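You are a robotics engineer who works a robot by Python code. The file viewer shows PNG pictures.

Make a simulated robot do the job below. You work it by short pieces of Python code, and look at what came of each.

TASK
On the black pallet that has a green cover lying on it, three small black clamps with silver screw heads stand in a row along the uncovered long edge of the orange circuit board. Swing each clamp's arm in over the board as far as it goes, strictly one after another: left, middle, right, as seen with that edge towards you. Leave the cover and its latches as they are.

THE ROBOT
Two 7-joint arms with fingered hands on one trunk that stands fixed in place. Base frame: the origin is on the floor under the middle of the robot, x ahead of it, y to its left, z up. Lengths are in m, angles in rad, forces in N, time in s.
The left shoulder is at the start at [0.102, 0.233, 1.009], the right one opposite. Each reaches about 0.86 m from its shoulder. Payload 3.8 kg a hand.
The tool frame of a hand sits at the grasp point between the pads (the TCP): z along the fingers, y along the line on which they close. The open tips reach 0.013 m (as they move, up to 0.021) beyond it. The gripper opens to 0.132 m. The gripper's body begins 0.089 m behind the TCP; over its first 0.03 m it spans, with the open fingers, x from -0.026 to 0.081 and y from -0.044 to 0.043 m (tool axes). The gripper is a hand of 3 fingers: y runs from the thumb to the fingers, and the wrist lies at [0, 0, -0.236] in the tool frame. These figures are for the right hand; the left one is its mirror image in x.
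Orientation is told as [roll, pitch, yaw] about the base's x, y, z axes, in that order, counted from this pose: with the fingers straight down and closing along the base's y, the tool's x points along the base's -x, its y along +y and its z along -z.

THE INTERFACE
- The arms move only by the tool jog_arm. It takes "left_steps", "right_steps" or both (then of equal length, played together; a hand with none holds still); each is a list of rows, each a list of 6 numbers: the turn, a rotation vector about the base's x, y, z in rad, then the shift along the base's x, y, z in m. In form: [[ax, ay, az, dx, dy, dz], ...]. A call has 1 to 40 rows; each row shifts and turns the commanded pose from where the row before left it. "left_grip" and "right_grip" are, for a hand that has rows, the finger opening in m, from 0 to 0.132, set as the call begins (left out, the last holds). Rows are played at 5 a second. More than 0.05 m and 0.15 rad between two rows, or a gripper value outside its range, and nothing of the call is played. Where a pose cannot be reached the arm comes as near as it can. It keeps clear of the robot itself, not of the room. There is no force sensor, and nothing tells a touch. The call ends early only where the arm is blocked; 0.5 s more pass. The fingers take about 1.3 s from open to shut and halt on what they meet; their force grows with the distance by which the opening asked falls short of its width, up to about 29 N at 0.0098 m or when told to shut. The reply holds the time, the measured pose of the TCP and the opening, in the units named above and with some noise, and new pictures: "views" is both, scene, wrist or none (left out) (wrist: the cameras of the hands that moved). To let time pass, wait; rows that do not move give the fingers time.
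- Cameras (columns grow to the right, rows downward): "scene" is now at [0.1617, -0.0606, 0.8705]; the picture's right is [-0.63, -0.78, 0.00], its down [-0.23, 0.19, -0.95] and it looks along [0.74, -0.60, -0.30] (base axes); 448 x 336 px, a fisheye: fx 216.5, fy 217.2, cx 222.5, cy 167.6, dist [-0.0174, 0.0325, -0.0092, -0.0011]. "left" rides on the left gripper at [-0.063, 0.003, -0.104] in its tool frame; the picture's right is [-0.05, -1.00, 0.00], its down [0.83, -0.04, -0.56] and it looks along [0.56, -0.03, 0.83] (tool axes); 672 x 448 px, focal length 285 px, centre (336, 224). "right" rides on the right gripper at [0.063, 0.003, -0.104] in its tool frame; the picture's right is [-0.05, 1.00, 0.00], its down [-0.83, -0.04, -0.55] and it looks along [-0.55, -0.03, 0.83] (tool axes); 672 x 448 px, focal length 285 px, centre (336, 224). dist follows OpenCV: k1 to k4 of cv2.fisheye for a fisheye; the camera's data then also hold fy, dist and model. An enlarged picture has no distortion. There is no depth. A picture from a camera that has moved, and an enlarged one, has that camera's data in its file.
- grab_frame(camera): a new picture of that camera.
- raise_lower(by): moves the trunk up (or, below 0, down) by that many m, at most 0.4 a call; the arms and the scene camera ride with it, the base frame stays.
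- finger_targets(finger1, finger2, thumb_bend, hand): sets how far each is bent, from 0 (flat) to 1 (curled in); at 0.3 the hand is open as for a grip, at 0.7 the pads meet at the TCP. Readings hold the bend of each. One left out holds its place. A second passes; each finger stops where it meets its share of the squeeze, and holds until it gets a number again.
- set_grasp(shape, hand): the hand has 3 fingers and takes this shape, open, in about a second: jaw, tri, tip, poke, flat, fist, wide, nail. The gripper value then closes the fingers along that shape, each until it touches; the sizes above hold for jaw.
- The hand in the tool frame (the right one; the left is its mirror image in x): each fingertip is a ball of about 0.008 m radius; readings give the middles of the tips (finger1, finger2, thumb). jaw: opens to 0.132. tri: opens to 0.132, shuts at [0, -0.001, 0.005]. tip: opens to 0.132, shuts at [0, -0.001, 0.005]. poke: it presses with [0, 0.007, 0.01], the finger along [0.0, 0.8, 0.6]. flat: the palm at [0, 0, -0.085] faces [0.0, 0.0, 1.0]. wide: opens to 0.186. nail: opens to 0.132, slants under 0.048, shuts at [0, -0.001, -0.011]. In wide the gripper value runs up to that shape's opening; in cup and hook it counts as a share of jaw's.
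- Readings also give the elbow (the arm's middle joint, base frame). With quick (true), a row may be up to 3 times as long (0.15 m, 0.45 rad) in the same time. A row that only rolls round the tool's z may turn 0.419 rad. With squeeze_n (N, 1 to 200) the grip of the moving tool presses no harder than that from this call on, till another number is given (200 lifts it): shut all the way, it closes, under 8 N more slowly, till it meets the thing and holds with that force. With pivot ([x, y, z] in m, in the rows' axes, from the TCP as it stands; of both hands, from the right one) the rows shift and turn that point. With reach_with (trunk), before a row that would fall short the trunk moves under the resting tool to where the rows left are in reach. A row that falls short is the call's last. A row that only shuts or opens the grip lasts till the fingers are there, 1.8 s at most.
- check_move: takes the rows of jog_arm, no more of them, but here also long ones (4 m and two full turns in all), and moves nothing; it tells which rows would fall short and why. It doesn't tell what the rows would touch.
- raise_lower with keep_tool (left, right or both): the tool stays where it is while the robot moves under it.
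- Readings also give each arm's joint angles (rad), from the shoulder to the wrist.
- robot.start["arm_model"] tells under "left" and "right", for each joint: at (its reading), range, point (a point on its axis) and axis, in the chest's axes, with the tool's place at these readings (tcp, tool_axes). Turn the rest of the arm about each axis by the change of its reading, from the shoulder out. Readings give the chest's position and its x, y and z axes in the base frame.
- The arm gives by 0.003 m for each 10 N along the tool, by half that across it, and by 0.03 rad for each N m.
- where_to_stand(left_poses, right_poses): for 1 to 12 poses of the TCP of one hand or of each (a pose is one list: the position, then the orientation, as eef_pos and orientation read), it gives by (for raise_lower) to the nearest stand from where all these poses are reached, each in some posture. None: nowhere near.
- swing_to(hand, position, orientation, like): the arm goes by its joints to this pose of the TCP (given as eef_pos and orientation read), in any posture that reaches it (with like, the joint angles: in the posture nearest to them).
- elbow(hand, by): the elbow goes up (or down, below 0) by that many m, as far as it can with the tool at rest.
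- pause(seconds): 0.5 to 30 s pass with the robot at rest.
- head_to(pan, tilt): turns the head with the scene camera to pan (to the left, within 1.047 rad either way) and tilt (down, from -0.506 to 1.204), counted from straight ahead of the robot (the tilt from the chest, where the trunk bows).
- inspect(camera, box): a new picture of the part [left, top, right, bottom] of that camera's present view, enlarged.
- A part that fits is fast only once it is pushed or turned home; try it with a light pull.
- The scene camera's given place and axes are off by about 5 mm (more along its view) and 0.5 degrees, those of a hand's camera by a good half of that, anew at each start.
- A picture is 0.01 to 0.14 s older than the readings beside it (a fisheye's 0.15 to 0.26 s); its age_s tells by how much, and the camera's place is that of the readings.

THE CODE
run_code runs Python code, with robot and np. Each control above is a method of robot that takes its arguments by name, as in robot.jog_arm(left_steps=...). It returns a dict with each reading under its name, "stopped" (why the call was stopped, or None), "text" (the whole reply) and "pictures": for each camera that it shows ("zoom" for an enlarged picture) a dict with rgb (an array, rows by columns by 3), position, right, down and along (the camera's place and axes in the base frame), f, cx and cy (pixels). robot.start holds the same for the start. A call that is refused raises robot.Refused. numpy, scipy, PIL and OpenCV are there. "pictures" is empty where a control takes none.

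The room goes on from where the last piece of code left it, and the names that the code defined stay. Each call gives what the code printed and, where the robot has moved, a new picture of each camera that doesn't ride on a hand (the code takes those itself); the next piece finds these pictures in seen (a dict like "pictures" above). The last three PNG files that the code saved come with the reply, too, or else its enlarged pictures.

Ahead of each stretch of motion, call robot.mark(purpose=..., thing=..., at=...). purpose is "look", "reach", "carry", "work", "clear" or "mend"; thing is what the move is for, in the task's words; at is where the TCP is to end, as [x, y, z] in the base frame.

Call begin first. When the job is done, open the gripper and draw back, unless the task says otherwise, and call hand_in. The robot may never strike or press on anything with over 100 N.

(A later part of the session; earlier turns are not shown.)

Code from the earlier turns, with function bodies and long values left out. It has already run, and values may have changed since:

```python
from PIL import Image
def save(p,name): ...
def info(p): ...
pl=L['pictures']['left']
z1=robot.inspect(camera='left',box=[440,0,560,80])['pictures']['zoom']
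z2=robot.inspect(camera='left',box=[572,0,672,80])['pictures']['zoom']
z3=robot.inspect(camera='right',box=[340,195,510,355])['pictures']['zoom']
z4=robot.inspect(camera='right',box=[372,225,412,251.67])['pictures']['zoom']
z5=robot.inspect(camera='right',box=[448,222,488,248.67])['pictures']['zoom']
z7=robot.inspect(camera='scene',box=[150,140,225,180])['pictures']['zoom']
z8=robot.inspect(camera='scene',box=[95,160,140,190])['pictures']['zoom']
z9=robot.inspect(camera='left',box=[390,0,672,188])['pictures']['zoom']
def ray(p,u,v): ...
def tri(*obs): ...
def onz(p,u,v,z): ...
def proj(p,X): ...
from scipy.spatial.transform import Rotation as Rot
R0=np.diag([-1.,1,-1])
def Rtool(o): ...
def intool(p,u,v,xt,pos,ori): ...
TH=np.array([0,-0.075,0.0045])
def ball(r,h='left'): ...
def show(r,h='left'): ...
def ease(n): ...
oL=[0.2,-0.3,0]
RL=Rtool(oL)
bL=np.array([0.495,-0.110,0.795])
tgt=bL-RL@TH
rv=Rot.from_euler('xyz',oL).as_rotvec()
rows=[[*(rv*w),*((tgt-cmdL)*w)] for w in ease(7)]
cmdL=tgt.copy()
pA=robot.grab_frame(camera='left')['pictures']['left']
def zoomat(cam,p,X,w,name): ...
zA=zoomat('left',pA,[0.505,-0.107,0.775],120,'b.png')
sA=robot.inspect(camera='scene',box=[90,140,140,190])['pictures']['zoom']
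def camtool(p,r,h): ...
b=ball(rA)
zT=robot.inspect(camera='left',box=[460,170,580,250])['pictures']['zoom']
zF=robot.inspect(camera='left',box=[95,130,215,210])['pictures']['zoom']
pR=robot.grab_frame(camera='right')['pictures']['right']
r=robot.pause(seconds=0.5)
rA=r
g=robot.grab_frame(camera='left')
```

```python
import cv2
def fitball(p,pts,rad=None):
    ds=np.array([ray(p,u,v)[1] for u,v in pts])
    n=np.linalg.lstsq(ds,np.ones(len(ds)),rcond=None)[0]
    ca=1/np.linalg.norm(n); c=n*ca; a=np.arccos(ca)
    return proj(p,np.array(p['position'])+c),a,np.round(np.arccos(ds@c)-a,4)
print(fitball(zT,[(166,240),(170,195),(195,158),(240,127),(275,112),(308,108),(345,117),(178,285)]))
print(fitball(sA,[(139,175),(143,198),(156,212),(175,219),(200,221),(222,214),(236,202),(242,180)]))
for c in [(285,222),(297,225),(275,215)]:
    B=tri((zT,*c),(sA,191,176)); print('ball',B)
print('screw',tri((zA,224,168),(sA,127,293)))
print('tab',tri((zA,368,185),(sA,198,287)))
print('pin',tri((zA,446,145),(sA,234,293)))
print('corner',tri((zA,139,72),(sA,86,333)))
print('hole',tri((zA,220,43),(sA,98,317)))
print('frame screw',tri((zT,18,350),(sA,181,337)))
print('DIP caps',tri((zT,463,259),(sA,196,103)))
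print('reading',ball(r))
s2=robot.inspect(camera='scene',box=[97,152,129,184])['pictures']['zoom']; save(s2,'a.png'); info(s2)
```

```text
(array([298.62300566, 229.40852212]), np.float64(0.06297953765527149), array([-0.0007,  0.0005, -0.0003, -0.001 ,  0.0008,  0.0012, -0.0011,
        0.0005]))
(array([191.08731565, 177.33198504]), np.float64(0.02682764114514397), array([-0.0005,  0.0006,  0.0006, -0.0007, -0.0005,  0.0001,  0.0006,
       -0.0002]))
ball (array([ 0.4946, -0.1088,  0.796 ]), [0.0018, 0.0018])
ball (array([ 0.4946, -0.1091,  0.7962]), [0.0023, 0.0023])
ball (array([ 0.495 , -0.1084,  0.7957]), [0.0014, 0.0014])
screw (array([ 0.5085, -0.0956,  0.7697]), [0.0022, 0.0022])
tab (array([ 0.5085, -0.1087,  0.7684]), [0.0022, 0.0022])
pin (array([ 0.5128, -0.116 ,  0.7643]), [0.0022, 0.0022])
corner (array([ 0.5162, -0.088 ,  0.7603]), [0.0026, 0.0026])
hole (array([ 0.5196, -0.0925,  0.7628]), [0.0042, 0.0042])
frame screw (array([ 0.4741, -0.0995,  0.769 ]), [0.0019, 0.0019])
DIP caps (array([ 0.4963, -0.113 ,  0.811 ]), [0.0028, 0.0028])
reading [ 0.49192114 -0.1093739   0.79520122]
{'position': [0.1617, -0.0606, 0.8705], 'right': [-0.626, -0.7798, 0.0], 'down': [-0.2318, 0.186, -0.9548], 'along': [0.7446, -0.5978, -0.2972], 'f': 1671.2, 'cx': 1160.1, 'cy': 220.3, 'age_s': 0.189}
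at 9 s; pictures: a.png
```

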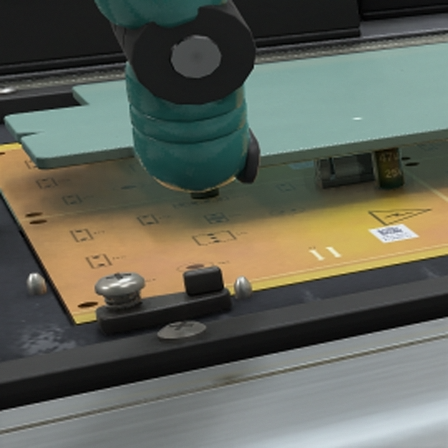

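```python
def goL(pts,**k):
    global bL,cmdL
    rows=[];b=bL.copy()
    for q in pts:
        q=np.array(q,float);rows.append([0,0,0,*(q-b)]);b=q
    r=robot.jog_arm(left_steps=rows,**k); cmdL=cmdL+(b-bL); bL=b; show(r); print('cmd ball',bL.round(4)); return r
def line(a,b,n):
    a=np.array(a);b=np.array(b);return [a+(b-a)*s for s in np.cumsum(ease(n))]
P1=np.array([0.5089,-0.0965,0.7717])
q=P1+[-0.0125,-0.0125,0]
robot.mark(purpose='reach',thing='left clamp',at=(q-RL@TH).round(4).tolist())
r=goL(line(bL,q,4)); rB=r
def looks(Xc,sbox,cam='left',w=120):
    p=robot.grab_frame(camera=cam)['pictures'][cam]
    z=zoomat(cam,p,Xc,w,'a.png')
    s=robot.inspect(camera='scene',box=sbox)['pictures']['zoom']; save(s,'b.png')
    return z,s
zB,sB=looks([0.508,-0.104,0.768],[97,152,129,184])
```

```text
t 10.3 stopped None tcp [0.4889, -0.0378, 0.7875] [0.2, -0.302, -0.002] thumb [0.0005, -0.0748, 0.0037] ball [ 0.4938 -0.1104  0.7697] chest [0.0557, -0.0001, 1.0017]
cmd ball [ 0.4964 -0.109   0.7717]
at 10 s; pictures: scene, a.png, b.png
```

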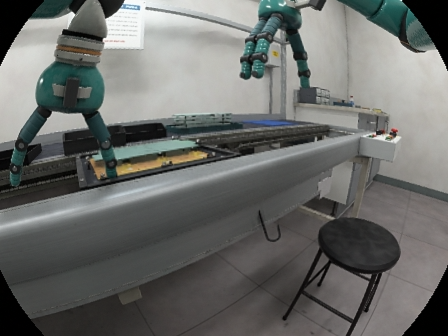

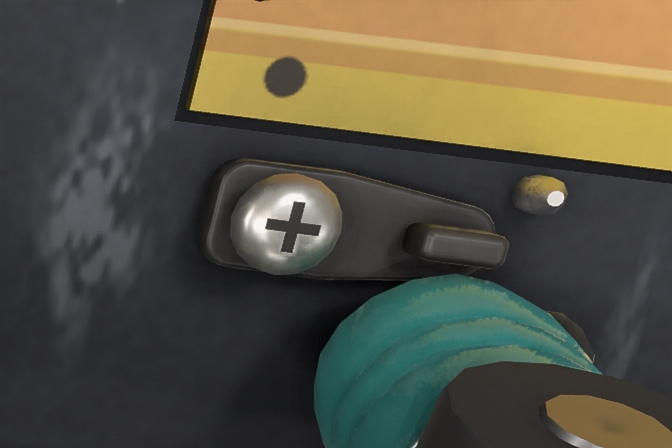

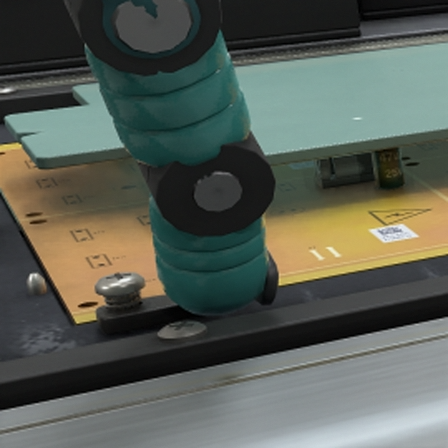

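```python
info(zB); info(sB)
cz=fitball(zB,[(315,390),(320,355),(343,320),(385,290),(420,278),(455,275),(490,282),(322,435)]); print(cz)
cs=fitball(sB,[(157,275),(162,294),(178,309),(198,315),(222,314),(245,306),(260,292),(266,270)]); print(cs)
B=tri((zB,*cz[0]),(sB,*cs[0])); S=tri((zB,293,227),(sB,121,274)); print(B,S,S[0]-B[0])
print('scene only',onz(sB,121,274,0.7697), 'camtool',camtool(zB,rB,'left'))
print('screw left-left',tri((zA,224,168),(zB,293,227)))
```

```text
{'position': [0.518, -0.0553, 0.9063], 'right': [0.1077, -0.9789, -0.1732], 'down': [-0.9527, -0.1515, 0.2635], 'along': [-0.2841, 0.1367, -0.949], 'f': 1593.5, 'cx': -546.6, 'cy': 468.2, 'age_s': 0.024}
{'position': [0.1617, -0.0606, 0.8705], 'right': [-0.626, -0.7798, 0.0], 'down': [-0.2317, 0.1861, -0.9548], 'along': [0.7446, -0.5978, -0.2972], 'f': 1671.2, 'cx': 1160.1, 'cy': 220.3, 'age_s': 0.172}
(array([441.3332412 , 389.35053997]), np.float64(0.060233494703141426), array([-0.0009,  0.0002, -0.    , -0.0001,  0.0003,  0.0004, -0.0005,
        0.0005]))
(array([211.78925636, 268.37710843]), np.float64(0.02508565407354491), array([-0.0005,  0.0005,  0.0005, -0.0002, -0.0008,  0.    ,  0.0005,
       -0.0001]))
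(array([ 0.4969, -0.1097,  0.7723]), [0.0033, 0.0033]) (array([ 0.5076, -0.0965,  0.7708]), [0.0033, 0.0033]) [ 0.0107  0.0132 -0.0015]
scene only [ 0.508  -0.0935  0.7697] camtool [-0.06315112  0.00371809 -0.10613488]
screw left-left (array([ 0.5106, -0.0864,  0.8116]), [0.0002, 0.0002])
at 10 s; pictures: none, as the robot has not moved
```

```python
print(onz(zB,293,227,0.7697)-onz(zB,*cz[0],0.7707))
PL1=np.array([0.5052,-0.0966,0.7717])   # pivot in the frame of the readings, at pushing height
def arc(P,rho,degs): return [P+rho*np.array([np.cos(np.radians(a)),np.sin(np.radians(a)),0]) for a in degs]
def move(h,r0,pts,**k):
    b=ball(r0,h);rows=[]
    for q in pts:
        rows.append([0,0,0,*(np.array(q)-b)]);b=np.array(q)
    r=robot.jog_arm(**{h+'_steps':rows},**k); show(r,h); print('wanted',b.round(4),'err',(ball(r,h)-b).round(4)); return r
pts=arc(PL1,0.0155,[-126,-114,-102,-90,-78])
robot.mark(purpose='work',thing='left clamp',at=(arc(PL1,0.015,[-35])[0]-RL@TH).round(4).tolist())
rC=move('left',rB,pts)
zC,sC=looks([0.511,-0.104,0.768],[97,152,129,184])
```

```text
[ 0.0111  0.0137 -0.001 ]
t 11.6 stopped None tcp [0.5047, -0.0377, 0.7909] [0.199, -0.302, -0.002] thumb [0.0005, -0.0748, 0.0037] ball [ 0.5096 -0.1103  0.7732] chest [0.0556, -0.0001, 1.0017]
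wanted [ 0.5084 -0.1118  0.7717] err [0.0011 0.0015 0.0015]
at 12 s; pictures: scene, a.png, b.png
```

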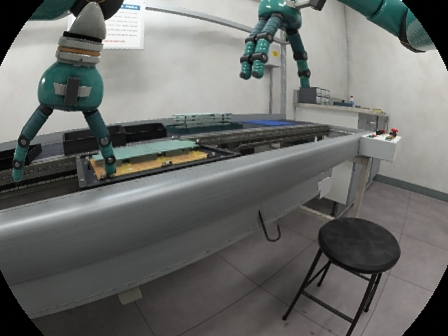

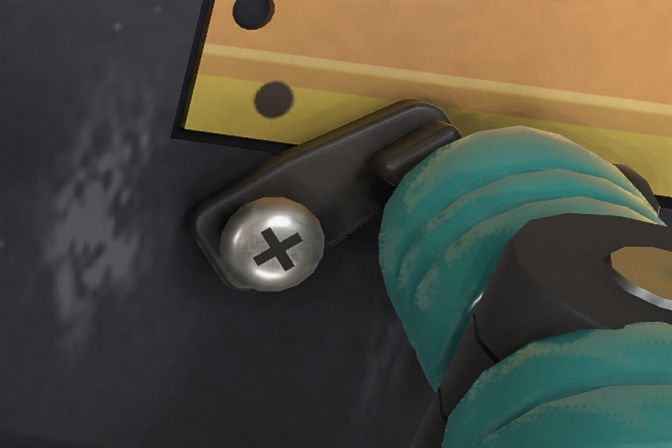

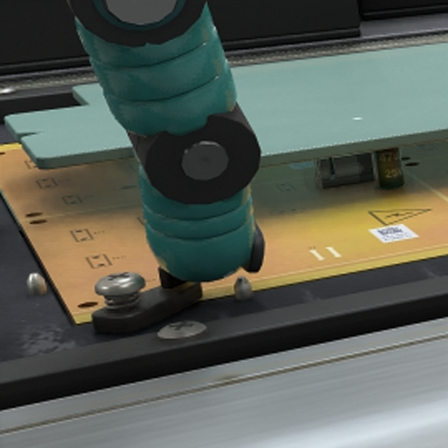

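```python
def ang(z,s,t,zs=0.7697,zt=0.7684):
    d=onz(z,*t,zt)-onz(z,*s,zs); return round(float(np.degrees(np.arctan2(d[1],d[0]))),1),round(float(np.hypot(d[0],d[1])),4)
print(ang(zB,(293,227),(465,247)),ang(zC,(277,249),(424,150)))
pts=arc(PL1,0.015,[-62,-51,-40,-31])
for q,zz in zip(pts,[0.7715,0.7703,0.7700,0.7700]): q[2]=zz
rD=move('left',rC,pts)
zD,sD=looks([0.514,-0.101,0.768],[97,152,129,184])
```

```text
(-90.0, 0.0134) (-45.0, 0.0137)
t 12.6 stopped None tcp [0.512, -0.0328, 0.7872] [0.199, -0.302, -0.002] thumb [-0.0006, -0.0762, 0.0043] ball [ 0.5182 -0.1067  0.769 ] chest [0.0556, -0.0002, 1.0016]
wanted [ 0.5181 -0.1043  0.77  ] err [ 0.0001 -0.0023 -0.001 ]
at 13 s; pictures: scene, a.png, b.png
```

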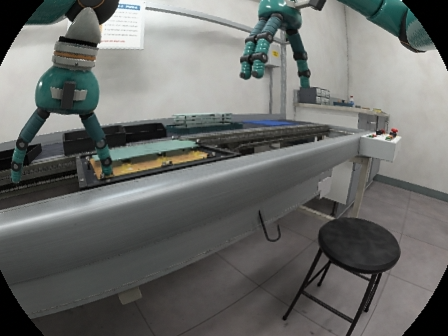

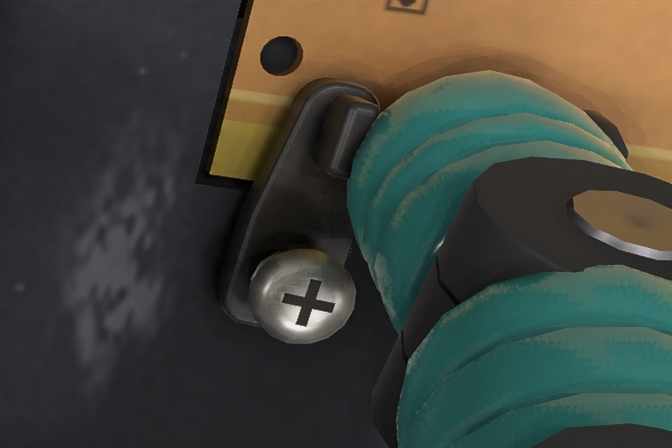

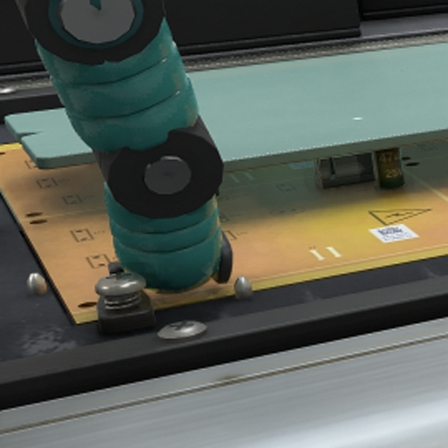

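```python
print(ang(zD,(308,302),(360,138)))
b=ball(rD); rE=move('left',rD,[b+[0,0.002,0.0005]])
zE,sE=looks([0.514,-0.101,0.768],[97,152,129,184])
```

```text
(-4.1, 0.0139)
t 13.2 stopped None tcp [0.5128, -0.0303, 0.7893] [0.197, -0.303, 0.0] thumb [0.0002, -0.0767, 0.0045] ball [ 0.5184 -0.1046  0.7707] chest [0.0556, -0.0002, 1.0017]
wanted [ 0.5182 -0.1047  0.7695] err [0.0002 0.     0.0012]
at 13 s; pictures: scene, a.png, b.png
```

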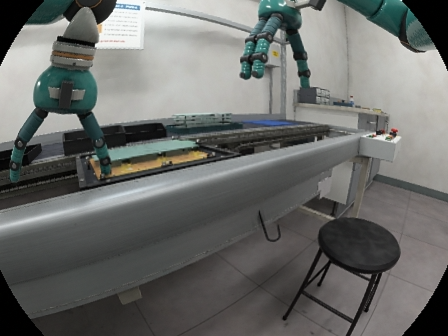

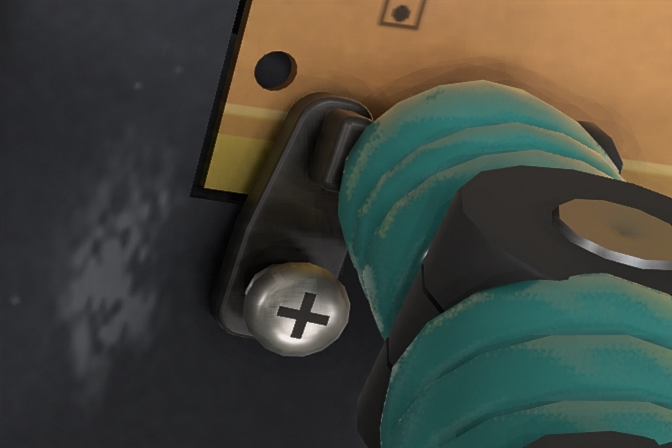

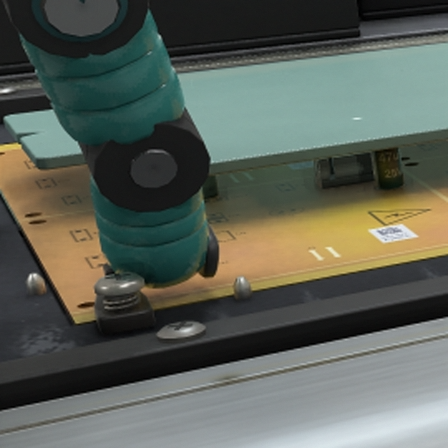

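```python
def top(p,c,z,half=0.022,n=440):
    xs=c[0]+half-np.arange(n)*2*half/n; ys=c[1]+half-np.arange(n)*2*half/n
    X,Y=np.meshgrid(xs,ys,indexing='ij'); D=np.stack([X,Y,np.full_like(X,z)],-1)-np.array(p['position'])
    zz=D@np.array(p['along']); u=p['cx']+p['f']*(D@np.array(p['right']))/zz; v=p['cy']+p['f']*(D@np.array(p['down']))/zz
    im=cv2.remap(np.asarray(p['rgb']).astype(np.uint8),u.astype(np.float32),v.astype(np.float32),cv2.INTER_CUBIC)
    return (255*(im/255.)**0.65).astype(np.uint8)
def topc(p,s,z=0.7697):
    im=top(p,onz(p,*s,z),z).copy(); im[::4,220]=[255,0,0]; im[220,::4]=[255,0,0]; return im
Image.fromarray(np.hstack([topc(zB,(293,227)),topc(zD,(308,302)),topc(zE,(303,316))])).save('a.png')
```

```text
at 13 s; pictures: a.png
```

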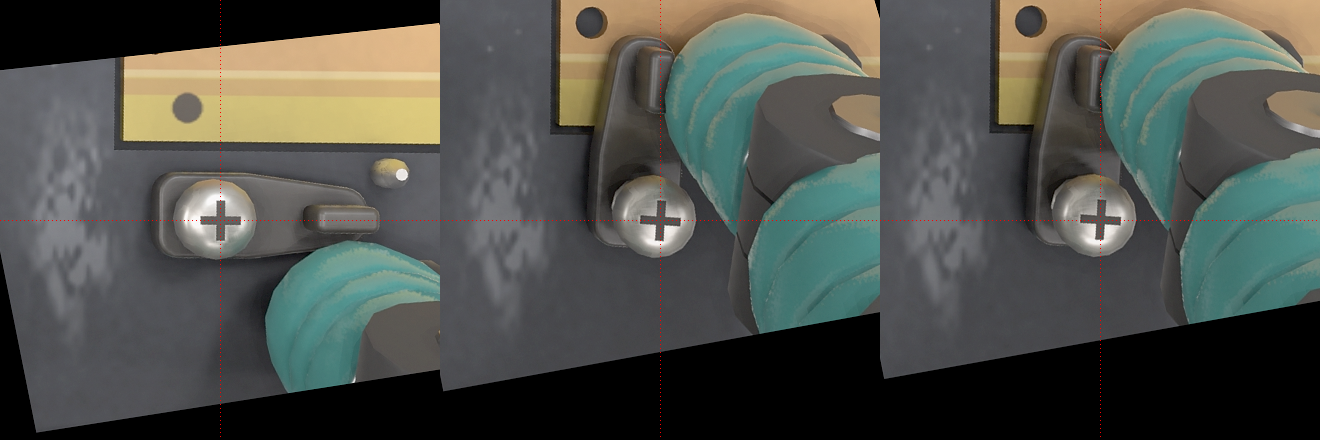

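```python
b=ball(rE); rF=move('left',rE,[b+[0,0.0,-0.002],b+[0,0.0018,-0.003]])
zF,sF=looks([0.514,-0.101,0.768],[97,152,129,184])
def findscrew(p,guess,z=0.7697):
    # centre of the dark cross in the bright head
    c=onz(p,*guess,z); im=top(p,c,z,half=0.004,n=320); g=cv2.cvtColor(im,cv2.COLOR_RGB2GRAY).astype(np.float32)
    best=None
    for a in np.arange(-45,45,0.5):
        T=np.zeros((220,220),np.float32); T[110-15:110+15,110-78:110+78]=1; T[110-78:110+78,110-15:110+15]=1
        T=cv2.warpAffine(T,cv2.getRotationMatrix2D((109.5,109.5),float(a),1),(220,220))
        T=cv2.GaussianBlur(T,(0,0),3)-cv2.GaussianBlur(T,(0,0),10)
        G=cv2.GaussianBlur(g,(0,0),10)-cv2.GaussianBlur(g,(0,0),3)
        m=cv2.matchTemplate(G,T,cv2.TM_CCORR); _,mx,_,loc=cv2.minMaxLoc(m)
        if best is None or mx>best[0]: best=(mx,a,loc)
    _,a,loc=best; X=c+np.array([0.004-(loc[1]+109.5)*0.008/320,0.004-(loc[0]+109.5)*0.008/320,0])
    return a,proj(p,X).round(1)
for nm,p,g in(('B',zB,(293,227)),('C',zC,(277,249)),('D',zD,(308,302)),('E',zE,(303,316))): print(nm,findscrew(p,g))
```

```text
t 14.1 stopped None tcp [0.5121, -0.0296, 0.7873] [0.189, -0.304, 0.001] thumb [-0.0001, -0.0775, 0.0025] ball [ 0.5174 -0.1052  0.7711] chest [0.0556, -0.0004, 1.0017]
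wanted [ 0.5184 -0.1028  0.7677] err [-0.001  -0.0024  0.0034]
B (np.float64(-0.5), array([292.4, 226.8]))
C (np.float64(42.0), array([277.1, 248.9]))
D (np.float64(-3.5), array([308.2, 302.5]))
E (np.float64(-3.5), array([303. , 315.4]))
at 14 s; pictures: scene, a.png, b.png
```

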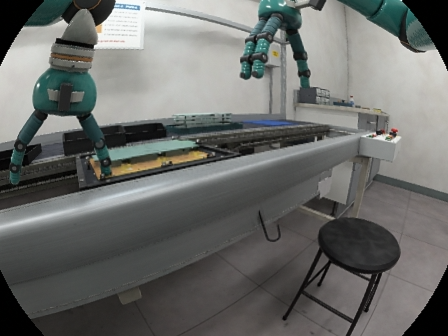

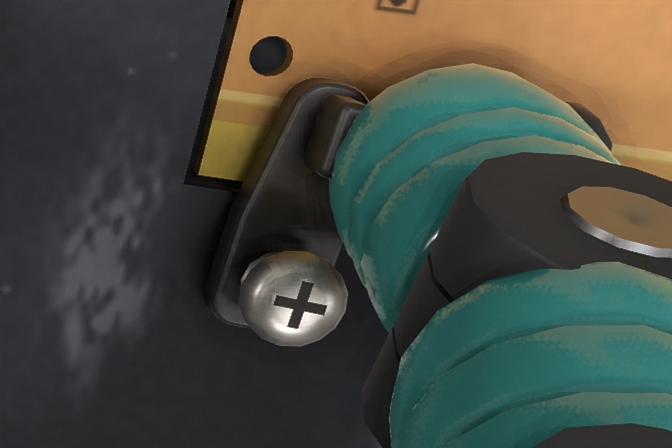

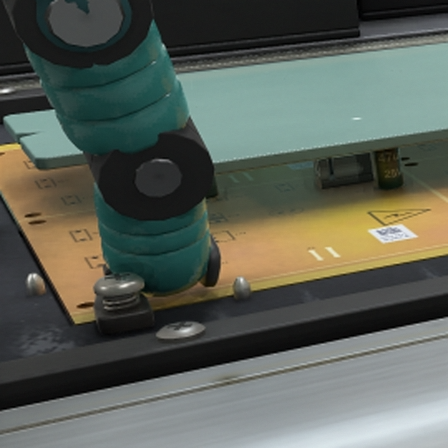

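```python
print(findscrew(zF,(300,305)))
Image.fromarray(np.hstack([topc(zD,(308,302)),topc(zE,(303,316)),topc(zF,findscrew(zF,(300,305))[1])])).save('a.png')
print('mid',findscrew(z2,(537,225)),findscrew(z5,(517,276)),'right',findscrew(z4,(150,289)),'left',findscrew(z1,(223,157)))
print(onz(z1,223,157,0.7697),onz(z2,537,225,0.7697),onz(z5,517,276,0.7697),onz(z4,150,289,0.7697))
print(onz(z8,83,215,0.7697),onz(z7,90,238,0.7697),onz(z7,383,186,0.7697))
pF=robot.grab_frame(camera='left')['pictures']['left']; save(pF,'b.png')
```

```text
(np.float64(-3.5), array([299.9, 305.1]))
mid (np.float64(0.0), array([536.4, 224.8])) (np.float64(0.0), array([517.8, 275.8])) right (np.float64(0.0), array([149.7, 289.1])) left (np.float64(0.0), array([222.3, 156. ]))
[ 0.5105 -0.0996  0.7697] [ 0.5096 -0.2115  0.7697] [ 0.5082 -0.2062  0.7697] [ 0.5078 -0.3148  0.7697]
[ 0.5065 -0.0931  0.7697] [ 0.5027 -0.203   0.7697] [ 0.5015 -0.3108  0.7697]
at 14 s; pictures: a.png, b.png
```

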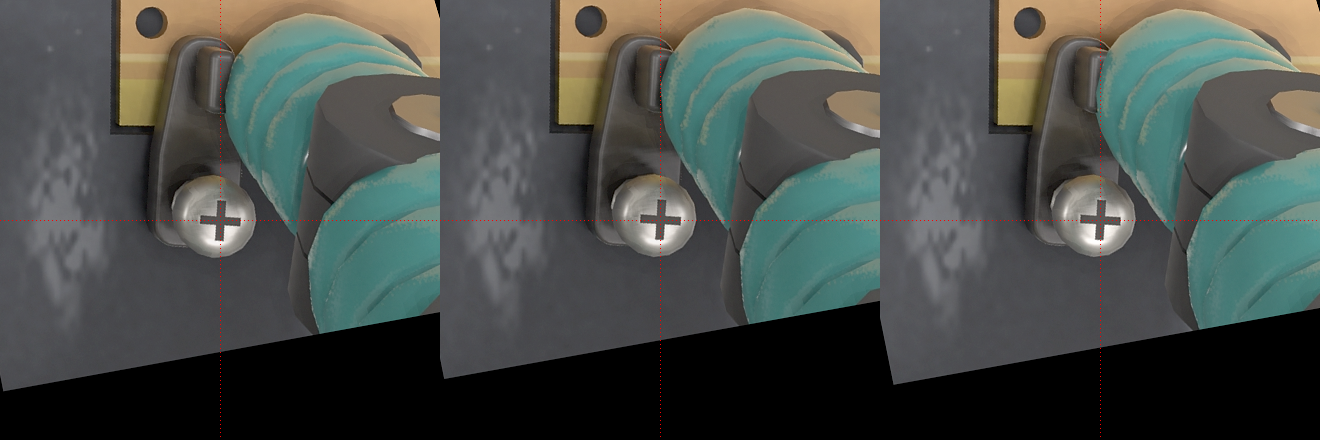

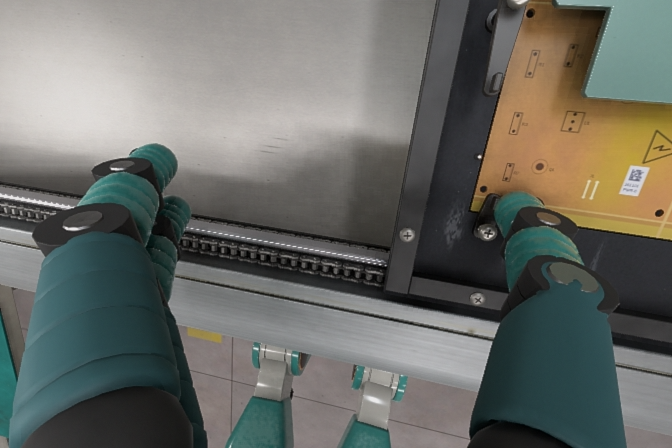

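```python
bL=np.array([0.5195,-0.1006,0.768])  # commanded ball place, summed from the rows
from scipy.interpolate import CubicSpline
def flow(wps,n):
    wps=np.array(wps,float); d=np.r_[0,np.cumsum(np.sqrt(np.linalg.norm(np.diff(wps,axis=0),axis=1)))]; cs=CubicSpline(d/d[-1],wps,bc_type='natural')
    return [cs(s) for s in np.arange(1,n+1)/n]
q=np.array([0.494,-0.218,0.772])
pts=[[0.5195,-0.108,0.772],[0.518,-0.120,0.783],[0.511,-0.148,0.790],[0.502,-0.182,0.791],[0.496,-0.207,0.787],[0.494,-0.216,0.779],q]
b=bL.copy();rows=[]
for p_ in pts: rows.append([0,0,0,*(np.array(p_)-b)]); b=np.array(p_)
print(robot.check_move(left_steps=rows+[[0,0,0,0.028,0.015,0]])['text'])
robot.mark(purpose='reach',thing='middle clamp',at=(q-RL@TH).round(4).tolist())
rG=goL(pts)
zG,sG=looks([0.508,-0.214,0.768],[152,146,184,178])
sL=robot.inspect(camera='scene',box=[97,152,129,184])['pictures']['zoom']; save(sL,'c.png')
```

```text
every row is in reach
left fingertips at the last pose, as now bent (base frame): [[0.524, -0.057, 0.803], [0.501, -0.058, 0.795], [0.521, -0.205, 0.772]]
t 15.9 stopped None tcp [0.4852, -0.1434, 0.7904] [0.2, -0.3, -0.003] thumb [0.0, -0.075, 0.004] ball [ 0.4905 -0.2161  0.7724] chest [0.0557, -0.0001, 1.0016]
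cmd ball [ 0.494 -0.218  0.772]
at 16 s; pictures: scene, a.png, b.png, c.png
```

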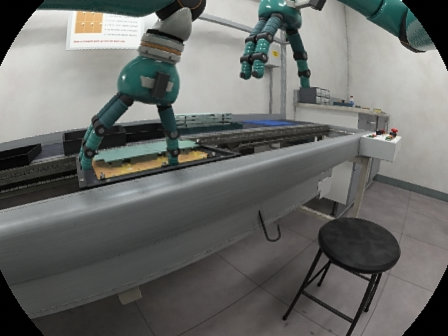

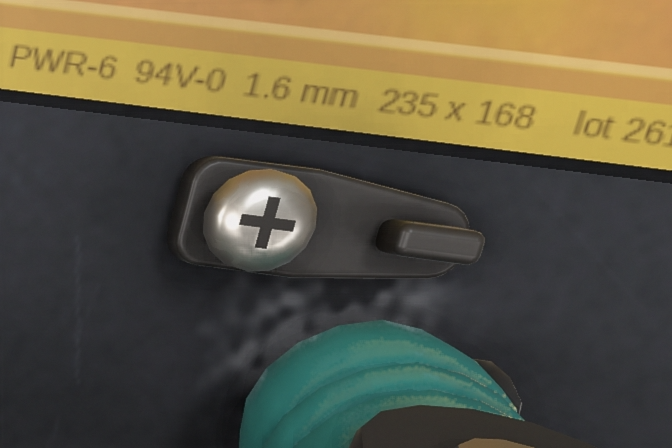

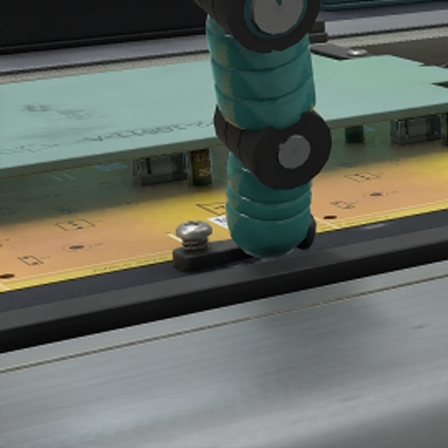

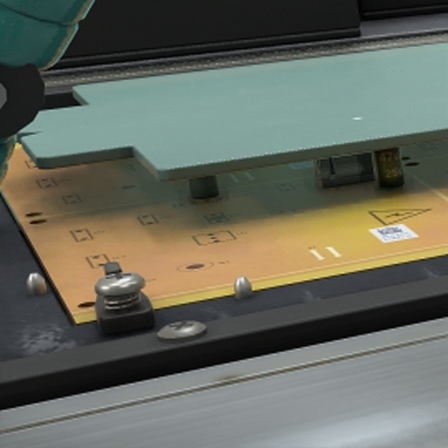

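```python
def dirpx(pfrom,uv,rfrom,pto,rto):
    # same tool-fixed direction, in another enlarged picture of the same camera
    return (np.array(uv)-[pfrom['cx'],pfrom['cy']])/pfrom['f']*pto['f']+[pto['cx'],pto['cy']]
czG=fitball(zG,[(240,440),(245,400),(268,365),(310,336),(345,323),(380,320),(415,328)]); print(czG, dirpx(zB,cz[0],rB,zG,rG))
csG=fitball(sG,[(226,215),(229,235),(241,250),(258,257),(276,257),(296,249),(308,236),(312,215)]); print(csG)
a,sc=findscrew(zG,(267,222)); print(a,sc)
B=tri((zG,*dirpx(zB,cz[0],rB,zG,rG)),(sG,*csG[0])); S=tri((zG,*sc),(sG,194,222)); print(B,S,S[0]-B[0], ball(rG)+S[0]-B[0])
zR=robot.inspect(camera='right',box=[440,200,494,250])['pictures']['zoom']; save(zR,'a.png'); info(zR)
```

```text
(array([364.17525067, 431.41300206]), np.float64(0.05847951159229702), array([-0.0001,  0.0004, -0.0001, -0.0007,  0.0003,  0.0006, -0.0004])) [365.2332412  436.95053997]
(array([268.84008382, 216.19610401]), np.float64(0.02464858990918844), array([-0.0005,  0.0004,  0.0005, -0.0001, -0.0006, -0.0001,  0.0004,
       -0.    ]))
0.0 [267.1 222.3]
(array([ 0.4926, -0.2175,  0.7724]), [0.0012, 0.0012]) (array([ 0.508 , -0.2069,  0.7695]), [0.0015, 0.0015]) [ 0.0154  0.0106 -0.0029] [ 0.50594367 -0.20552667  0.76952012]
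{'position': [0.3124, -0.3538, 1.021], 'right': [0.0526, 0.9986, -0.0003], 'down': [0.8297, -0.0436, 0.5566], 'along': [0.5558, -0.0295, -0.8308], 'f': 2549.6, 'cx': -837.8, 'cy': 215.0, 'age_s': 0.051}
at 16 s; pictures: a.png
```

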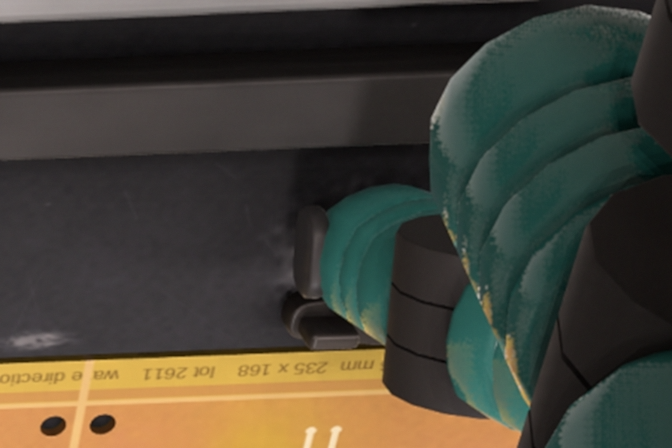

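```python
PL2=np.array([0.5058,-0.2057,0.7707])
pts=arc(PL2,0.015,[-131,-117,-103,-89,-75,-61,-48,-37,-28])
robot.mark(purpose='work',thing='middle clamp',at=(pts[-1]-RL@TH).round(4).tolist())
bL=bL+pts[-1]-ball(rG)
rH=move('left',rG,pts)
zH,sH=looks([0.514,-0.211,0.768],[148,146,180,178])
a,sc=findscrew(zH,proj(zH,onz(zG,267,222,0.7697))); print(a,sc)
Image.fromarray(topc(zH,sc)).save('c.png')
```

```text
t 18.2 stopped None tcp [0.5158, -0.1429, 0.7887] [0.195, -0.3, -0.003] thumb [0.0, -0.0781, 0.0031] ball [ 0.5209 -0.2189  0.7713] chest [0.0556, -0.0003, 1.0017]
wanted [ 0.519  -0.2127  0.7707] err [ 0.0019 -0.0062  0.0006]
-18.5 [289.5 311.5]
at 18 s; pictures: scene, a.png, b.png, c.png
```

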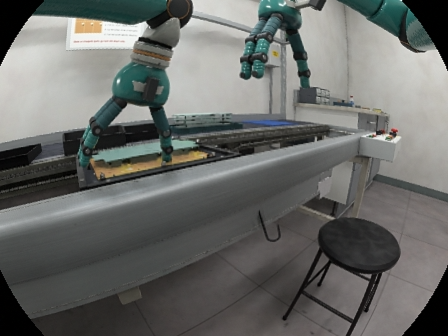

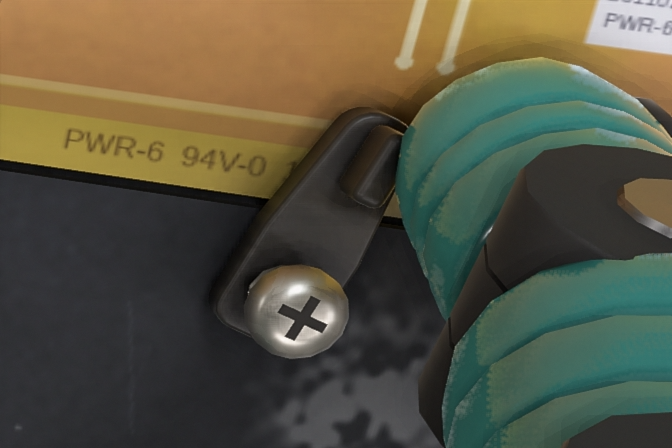

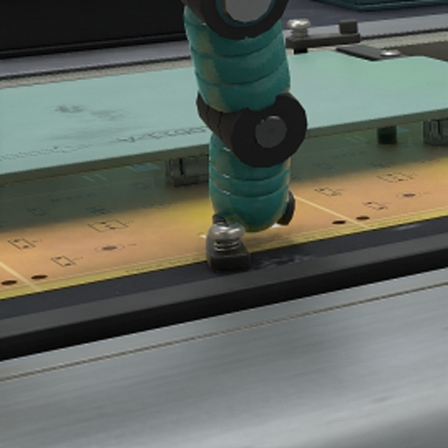

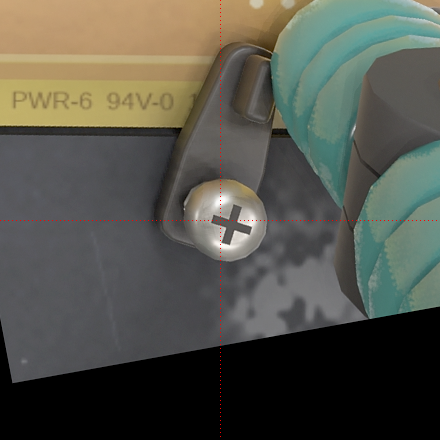

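```python
print(findscrew(zH,(302,318)))
d=np.array([-0.0035,0.003,-0.0005]); b=ball(rH); bL=bL+d
rI=move('left',rH,[b+d*[0.6,0.4,0.5],b+d])
zI,sI=looks([0.514,-0.211,0.768],[148,146,180,178])
g=proj(zI,onz(zH,302,318,0.7697)); a,sc=findscrew(zI,g); a,sc=findscrew(zI,sc); print(a,sc)
Image.fromarray(topc(zI,sc)).save('c.png')
```

```text
(np.float64(-17.5), array([302., 318.]))
t 19.1 stopped None tcp [0.511, -0.1419, 0.7892] [0.188, -0.306, 0.001] thumb [-0.0003, -0.0772, 0.0033] ball [ 0.5167 -0.2171  0.7724] chest [0.0555, -0.0004, 1.0017]
wanted [ 0.5174 -0.2159  0.7708] err [-0.0008 -0.0012  0.0016]
-17.5 [301.7 311.8]
at 19 s; pictures: scene, a.png, b.png, c.png
```

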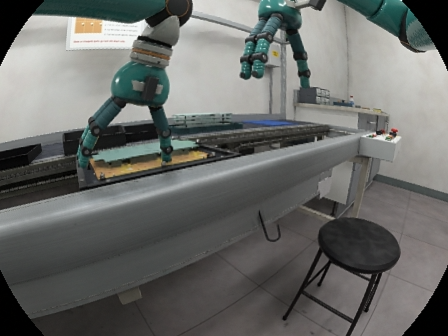

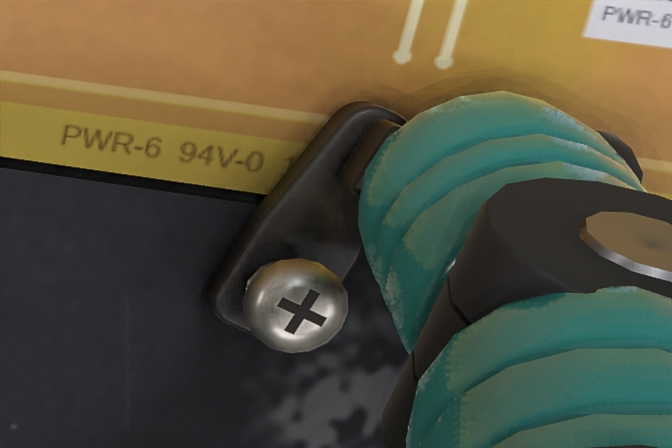

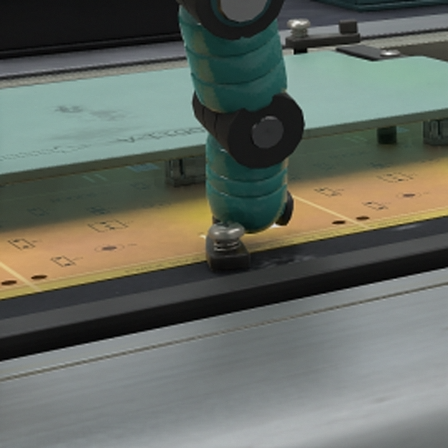

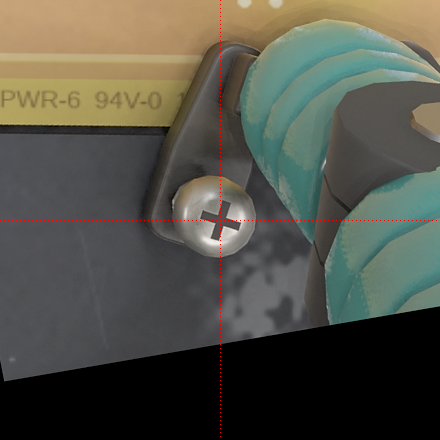

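```python
print(bL)
robot.mark(purpose='work',thing='middle clamp',at=(np.array([0.518,-0.211,0.769])-RL@TH).round(4).tolist())
rJ=goL([[0.5175,-0.217,0.7698],[0.5165,-0.2205,0.7688]])
zJ,sJ=looks([0.514,-0.211,0.768],[148,146,180,178])
g=proj(zJ,onz(zI,302,312,0.7697)); a,sc=findscrew(zJ,g); a,sc=findscrew(zJ,sc); print(a,sc)
zR=robot.inspect(camera='right',box=[445,215,490,255])['pictures']['zoom']; save(zR,'c.png')
```

```text
[ 0.51900054 -0.2116154   0.76977988]
t 20.0 stopped None tcp [0.5091, -0.1476, 0.7883] [0.191, -0.303, 0.0] thumb [-0.0002, -0.0733, 0.0053] ball [ 0.515  -0.2186  0.7701] chest [0.0555, -0.0003, 1.0017]
cmd ball [ 0.5165 -0.2205  0.7688]
-17.5 [305.9 306.5]
at 20 s; pictures: scene, a.png, b.png, c.png
```

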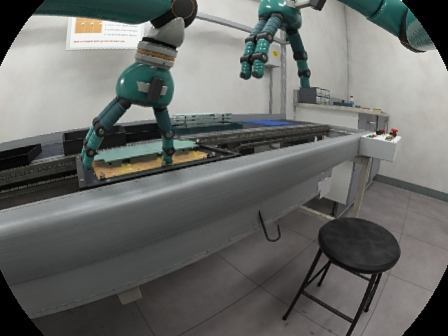

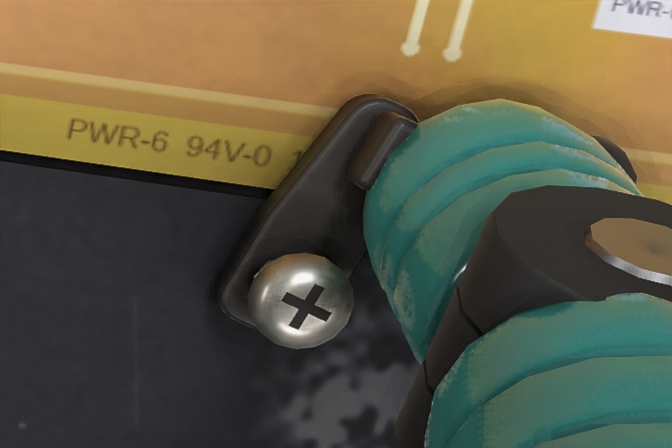

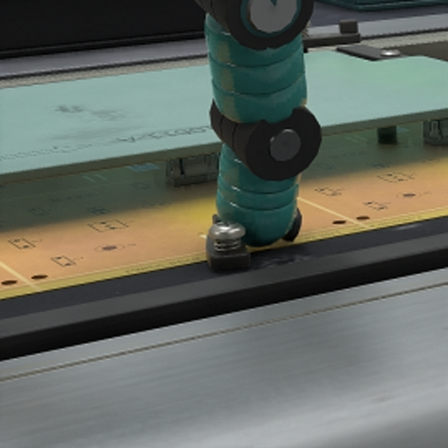

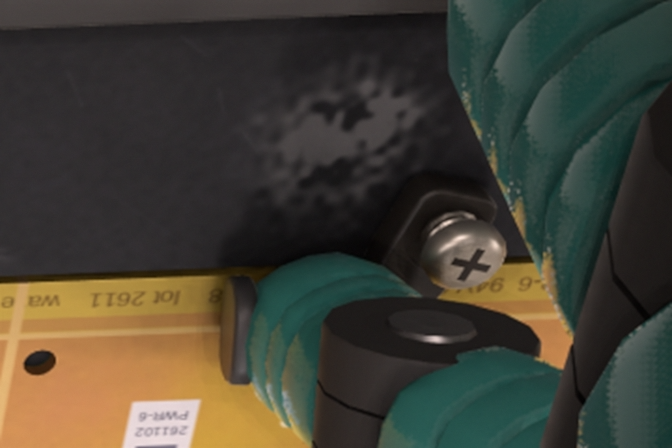

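```python
rK=goL([[0.5175,-0.216,0.7700],[0.5185,-0.2115,0.7698],[0.5195,-0.2080,0.7695]])
zK,sK=looks([0.514,-0.211,0.768],[148,146,180,178])
g=proj(zK,onz(zJ,306,306,0.7697)); a,sc=findscrew(zK,g); a,sc=findscrew(zK,sc); print(a,sc)
Image.fromarray(topc(zK,sc)).save('c.png')
```

```text
t 21.1 stopped None tcp [0.5106, -0.1375, 0.7891] [0.192, -0.301, -0.006] thumb [-0.0005, -0.0778, 0.0033] ball [ 0.516  -0.2133  0.772 ] chest [0.0555, -0.0005, 1.0017]
cmd ball [ 0.5195 -0.208   0.7695]
-20.0 [283.6 299.8]
at 21 s; pictures: scene, a.png, b.png, c.png
```

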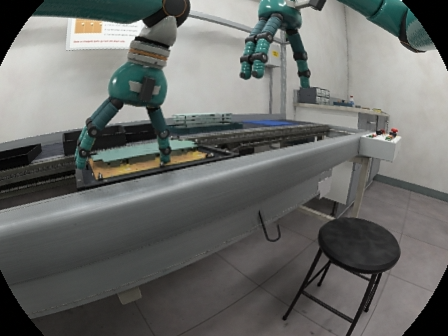

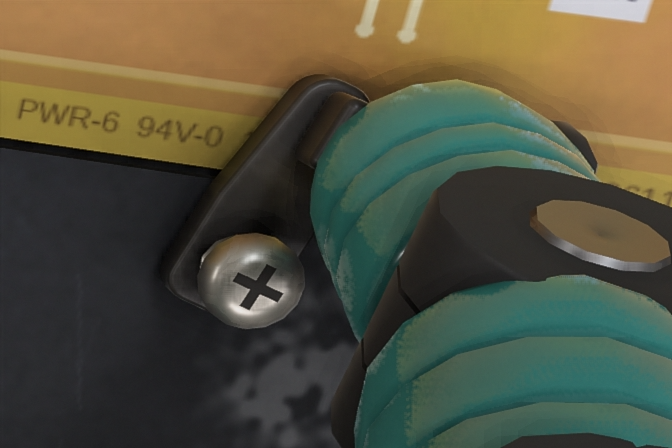

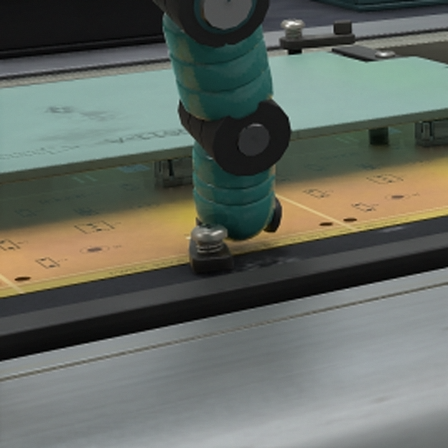

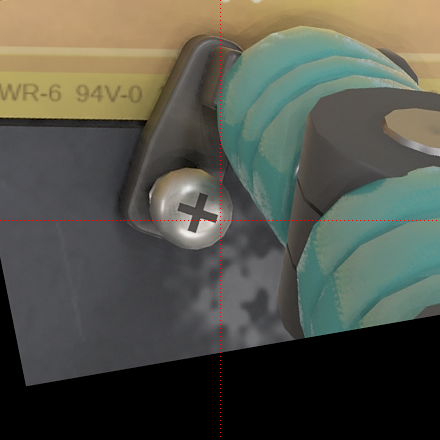

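```python
print('angle now',findscrew(zK,(258,286)))
def track(p0,p1,X,half=22):
    # where the patch round 3-D point X of picture p0 lies in picture p1 (same fixed camera), as a shift on its plane
    u0=proj(p0,X); u1=proj(p1,X); s=p1['f']/p0['f']
    g0=cv2.cvtColor(np.asarray(p0['rgb']).astype(np.uint8),cv2.COLOR_RGB2GRAY); g1=cv2.cvtColor(np.asarray(p1['rgb']).astype(np.uint8),cv2.COLOR_RGB2GRAY)
    k=4
    def cut(g,u,sc,h):
        M=np.array([[1/(k*sc),0,u[0]-h/sc],[0,1/(k*sc),u[1]-h/sc]]); return cv2.warpAffine(g,M,(2*h*k,2*h*k),flags=cv2.INTER_CUBIC|cv2.WARP_INVERSE_MAP)
    T=cut(g0,u0,s,half); I=cut(g1,u1,1,half+30)
    m=cv2.matchTemplate(I,T,cv2.TM_CCOEFF_NORMED); _,mx,_,loc=cv2.minMaxLoc(m)
    d=np.array(loc)/k-30
    dy=proj(p1,np.array(X)+[0,0.001,0])-u1
    return d.round(2).tolist(), 'mm along y: %.2f'%(d@dy/(dy@dy)), round(mx,2)
Xm=onz(sG,194,230,0.768); Xl=onz(s2,121,283,0.768); Xh=onz(sG,80,246,0.7603)
for nm,p in(('G',sG),('H',sH),('I',sI),('J',sJ),('K',sK)): print(nm,'screw',track(z7,p,Xm,14),'board mark',track(sG,p,Xh))
for nm,p in(('B',sB),('C',sC),('D',sD),('E',sE),('F',sF),('L',sL)): print(nm,track(s2,p,onz(s2,37,285,0.763),14))
pR=robot.grab_frame(camera='right')['pictures']['right']
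zR2=robot.inspect(camera='right',box=[340,195,510,355])['pictures']['zoom']; save(zR2,'a.png')
for uv in((224,59),(122,124),(131,411),(418,401)): print(track(z3,zR2,onz(z3,*uv,0.768),12))
```

```text
angle now (np.float64(-18.0), array([257.5, 287.2]))
G screw ([0.25, 0.0], 'mm along y: -0.06', 0.96) board mark ([0.0, 0.0], 'mm along y: 0.00', 1.0)
H screw ([30.0, 17.25], 'mm along y: -6.12', 0.72) board mark ([-0.25, 0.0], 'mm along y: 0.06', 0.73)
I screw ([-30.0, 28.25], 'mm along y: 8.01', 0.71) board mark ([0.0, 0.25], 'mm along y: 0.01', 0.83)
J screw ([-30.0, 27.75], 'mm along y: 7.99', 0.71) board mark ([0.0, -0.25], 'mm along y: -0.01', 0.87)
K screw ([-4.0, -21.5], 'mm along y: 0.02', 0.67) board mark ([-13.5, 1.25], 'mm along y: 3.12', 0.86)
B ([0.0, -0.25], 'mm along y: -0.01', 1.0)
C ([-0.5, 0.0], 'mm along y: 0.08', 1.0)
D ([0.25, -0.25], 'mm along y: -0.05', 0.99)
E ([0.0, 0.0], 'mm along y: 0.00', 0.99)
F ([0.0, -0.25], 'mm along y: -0.01', 0.99)
L ([0.25, 0.0], 'mm along y: -0.04', 1.0)
([10.0, -0.5], 'mm along y: 3.74', 0.99)
([9.0, -1.0], 'mm along y: 3.58', 0.99)
([3.75, -0.5], 'mm along y: 1.99', 0.99)
([3.75, 0.75], 'mm along y: 1.93', 1.0)
at 21 s; pictures: a.png
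```

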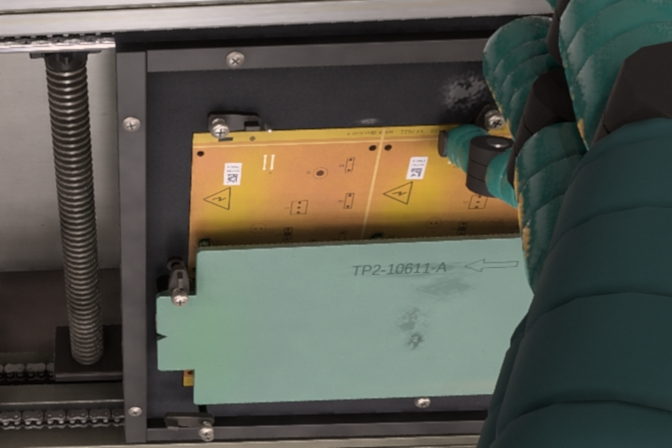

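```python
print('rim screw',onz(zR2,234,59,0.769),'rim edges',onz(zR2,270,45,0.768),onz(zR2,270,70,0.768),'right pivot',onz(zR2,220,131,0.7697))
QR=Rot.from_rotvec([0.2,0,0])*Rot.from_rotvec([0,0,1.05])*Rot.from_rotvec([0.1,0,0])
RR=QR.as_matrix()@R0; print(QR.as_euler('xyz'),RR.round(3))
cur=np.array(rK['right_eef_pos']); print(cur,rK['right_orientation'])
bR=np.array([0.474,-0.296,0.792]); tgtR=bR-RR@TH
rv=QR.as_rotvec(); n=11
rowsR=[[*(rv*w),*((tgtR-cur)*w)] for w in ease(n)]
print(np.abs(np.array(rowsR)).max(0), np.linalg.norm(np.array(rowsR)[:,:3],axis=1).max())
print(tgtR, robot.check_move(right_steps=rowsR+[[0,0,0,0.02,0,-0.021],[0,0,0,0.028,-0.008,0]])['text'])
print('conveyor rail', tri((z9,172,273),(z8,185,316)))
```

```text
rim screw [ 0.4738 -0.3075  0.769 ] rim edges [ 0.469  -0.2943  0.768 ] [ 0.4801 -0.2935  0.768 ] right pivot [ 0.5069 -0.3115  0.7697]
[ 0.20052268 -0.17319497  1.04126586] [[-0.498 -0.863 -0.087]
 [-0.85   0.465  0.246]
 [-0.172  0.196 -0.965]]
[ 0.3735 -0.3573  0.9136] [-0.001, -0.001, 0.002]
[0.03696685 0.00716117 0.14310394 0.00491705 0.01293179 0.01394435] 0.14797488587659036
[ 0.40965796 -0.26220492  0.81105898] every row is in reach
right fingertips at the last pose, as now bent (base frame): [[0.389, -0.244, 0.799], [0.401, -0.224, 0.803], [0.523, -0.303, 0.773]]
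conveyor rail (array([ 0.4569, -0.1027,  0.7651]), [0.0031, 0.0031])
at 21 s; pictures: scene
```

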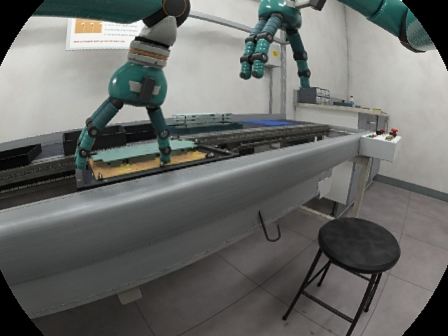

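```python
robot.mark(purpose='reach',thing='pallet, to steady it for the middle clamp',at=(np.array([0.474,-0.296,0.775])-RR@TH).round(4).tolist())
rM=robot.jog_arm(right_steps=rowsR); show(rM,'right'); show(rM,'left'); print(rM['right_joint angles'])
pM=robot.grab_frame(camera='right')['pictures']['right']; save(pM,'c.png')
zM=zoomat('right',pM,[0.487,-0.302,0.778],150,'a.png'); info(zM)
sM=robot.inspect(camera='scene',box=[190,138,226,174])['pictures']['zoom']; save(sM,'b.png'); info(sM)
print(proj(zM,ball(rM,'right')),proj(sM,ball(rM,'right')))
```

```text
t 23.6 stopped None tcp [0.4103, -0.2617, 0.8118] [0.203, -0.176, 1.042] thumb [-0.0006, -0.0748, 0.0049] ball [ 0.4748 -0.2946  0.7923] chest [0.0543, -0.001, 1.0025]
t 23.6 stopped None tcp [0.512, -0.1381, 0.7898] [0.185, -0.304, -0.003] thumb [0.0, -0.0754, 0.0041] ball [ 0.5171 -0.2115  0.7727] chest [0.0543, -0.001, 1.0025]
[1.084, 1.445, -0.236, 2.133, 1.824, -1.696, -1.672]
{'position': [0.3865, -0.3404, 0.9033], 'right': [-0.8367, 0.5064, 0.209], 'down': [0.4991, 0.5473, 0.6718], 'along': [0.2257, 0.6664, -0.7107], 'f': 1274.8, 'cx': 1179.1, 'cy': 344.5, 'age_s': 0.03}
{'position': [0.1615, -0.0609, 0.8712], 'right': [-0.626, -0.7798, -0.0005], 'down': [-0.2314, 0.1865, -0.9548], 'along': [0.7447, -0.5976, -0.2972], 'f': 1671.2, 'cx': 337.8, 'cy': 314.4, 'age_s': 0.186}
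[450.66158286 290.67842588] [279.68892918 142.48187787]
at 24 s; pictures: scene, c.png, a.png, b.png
```

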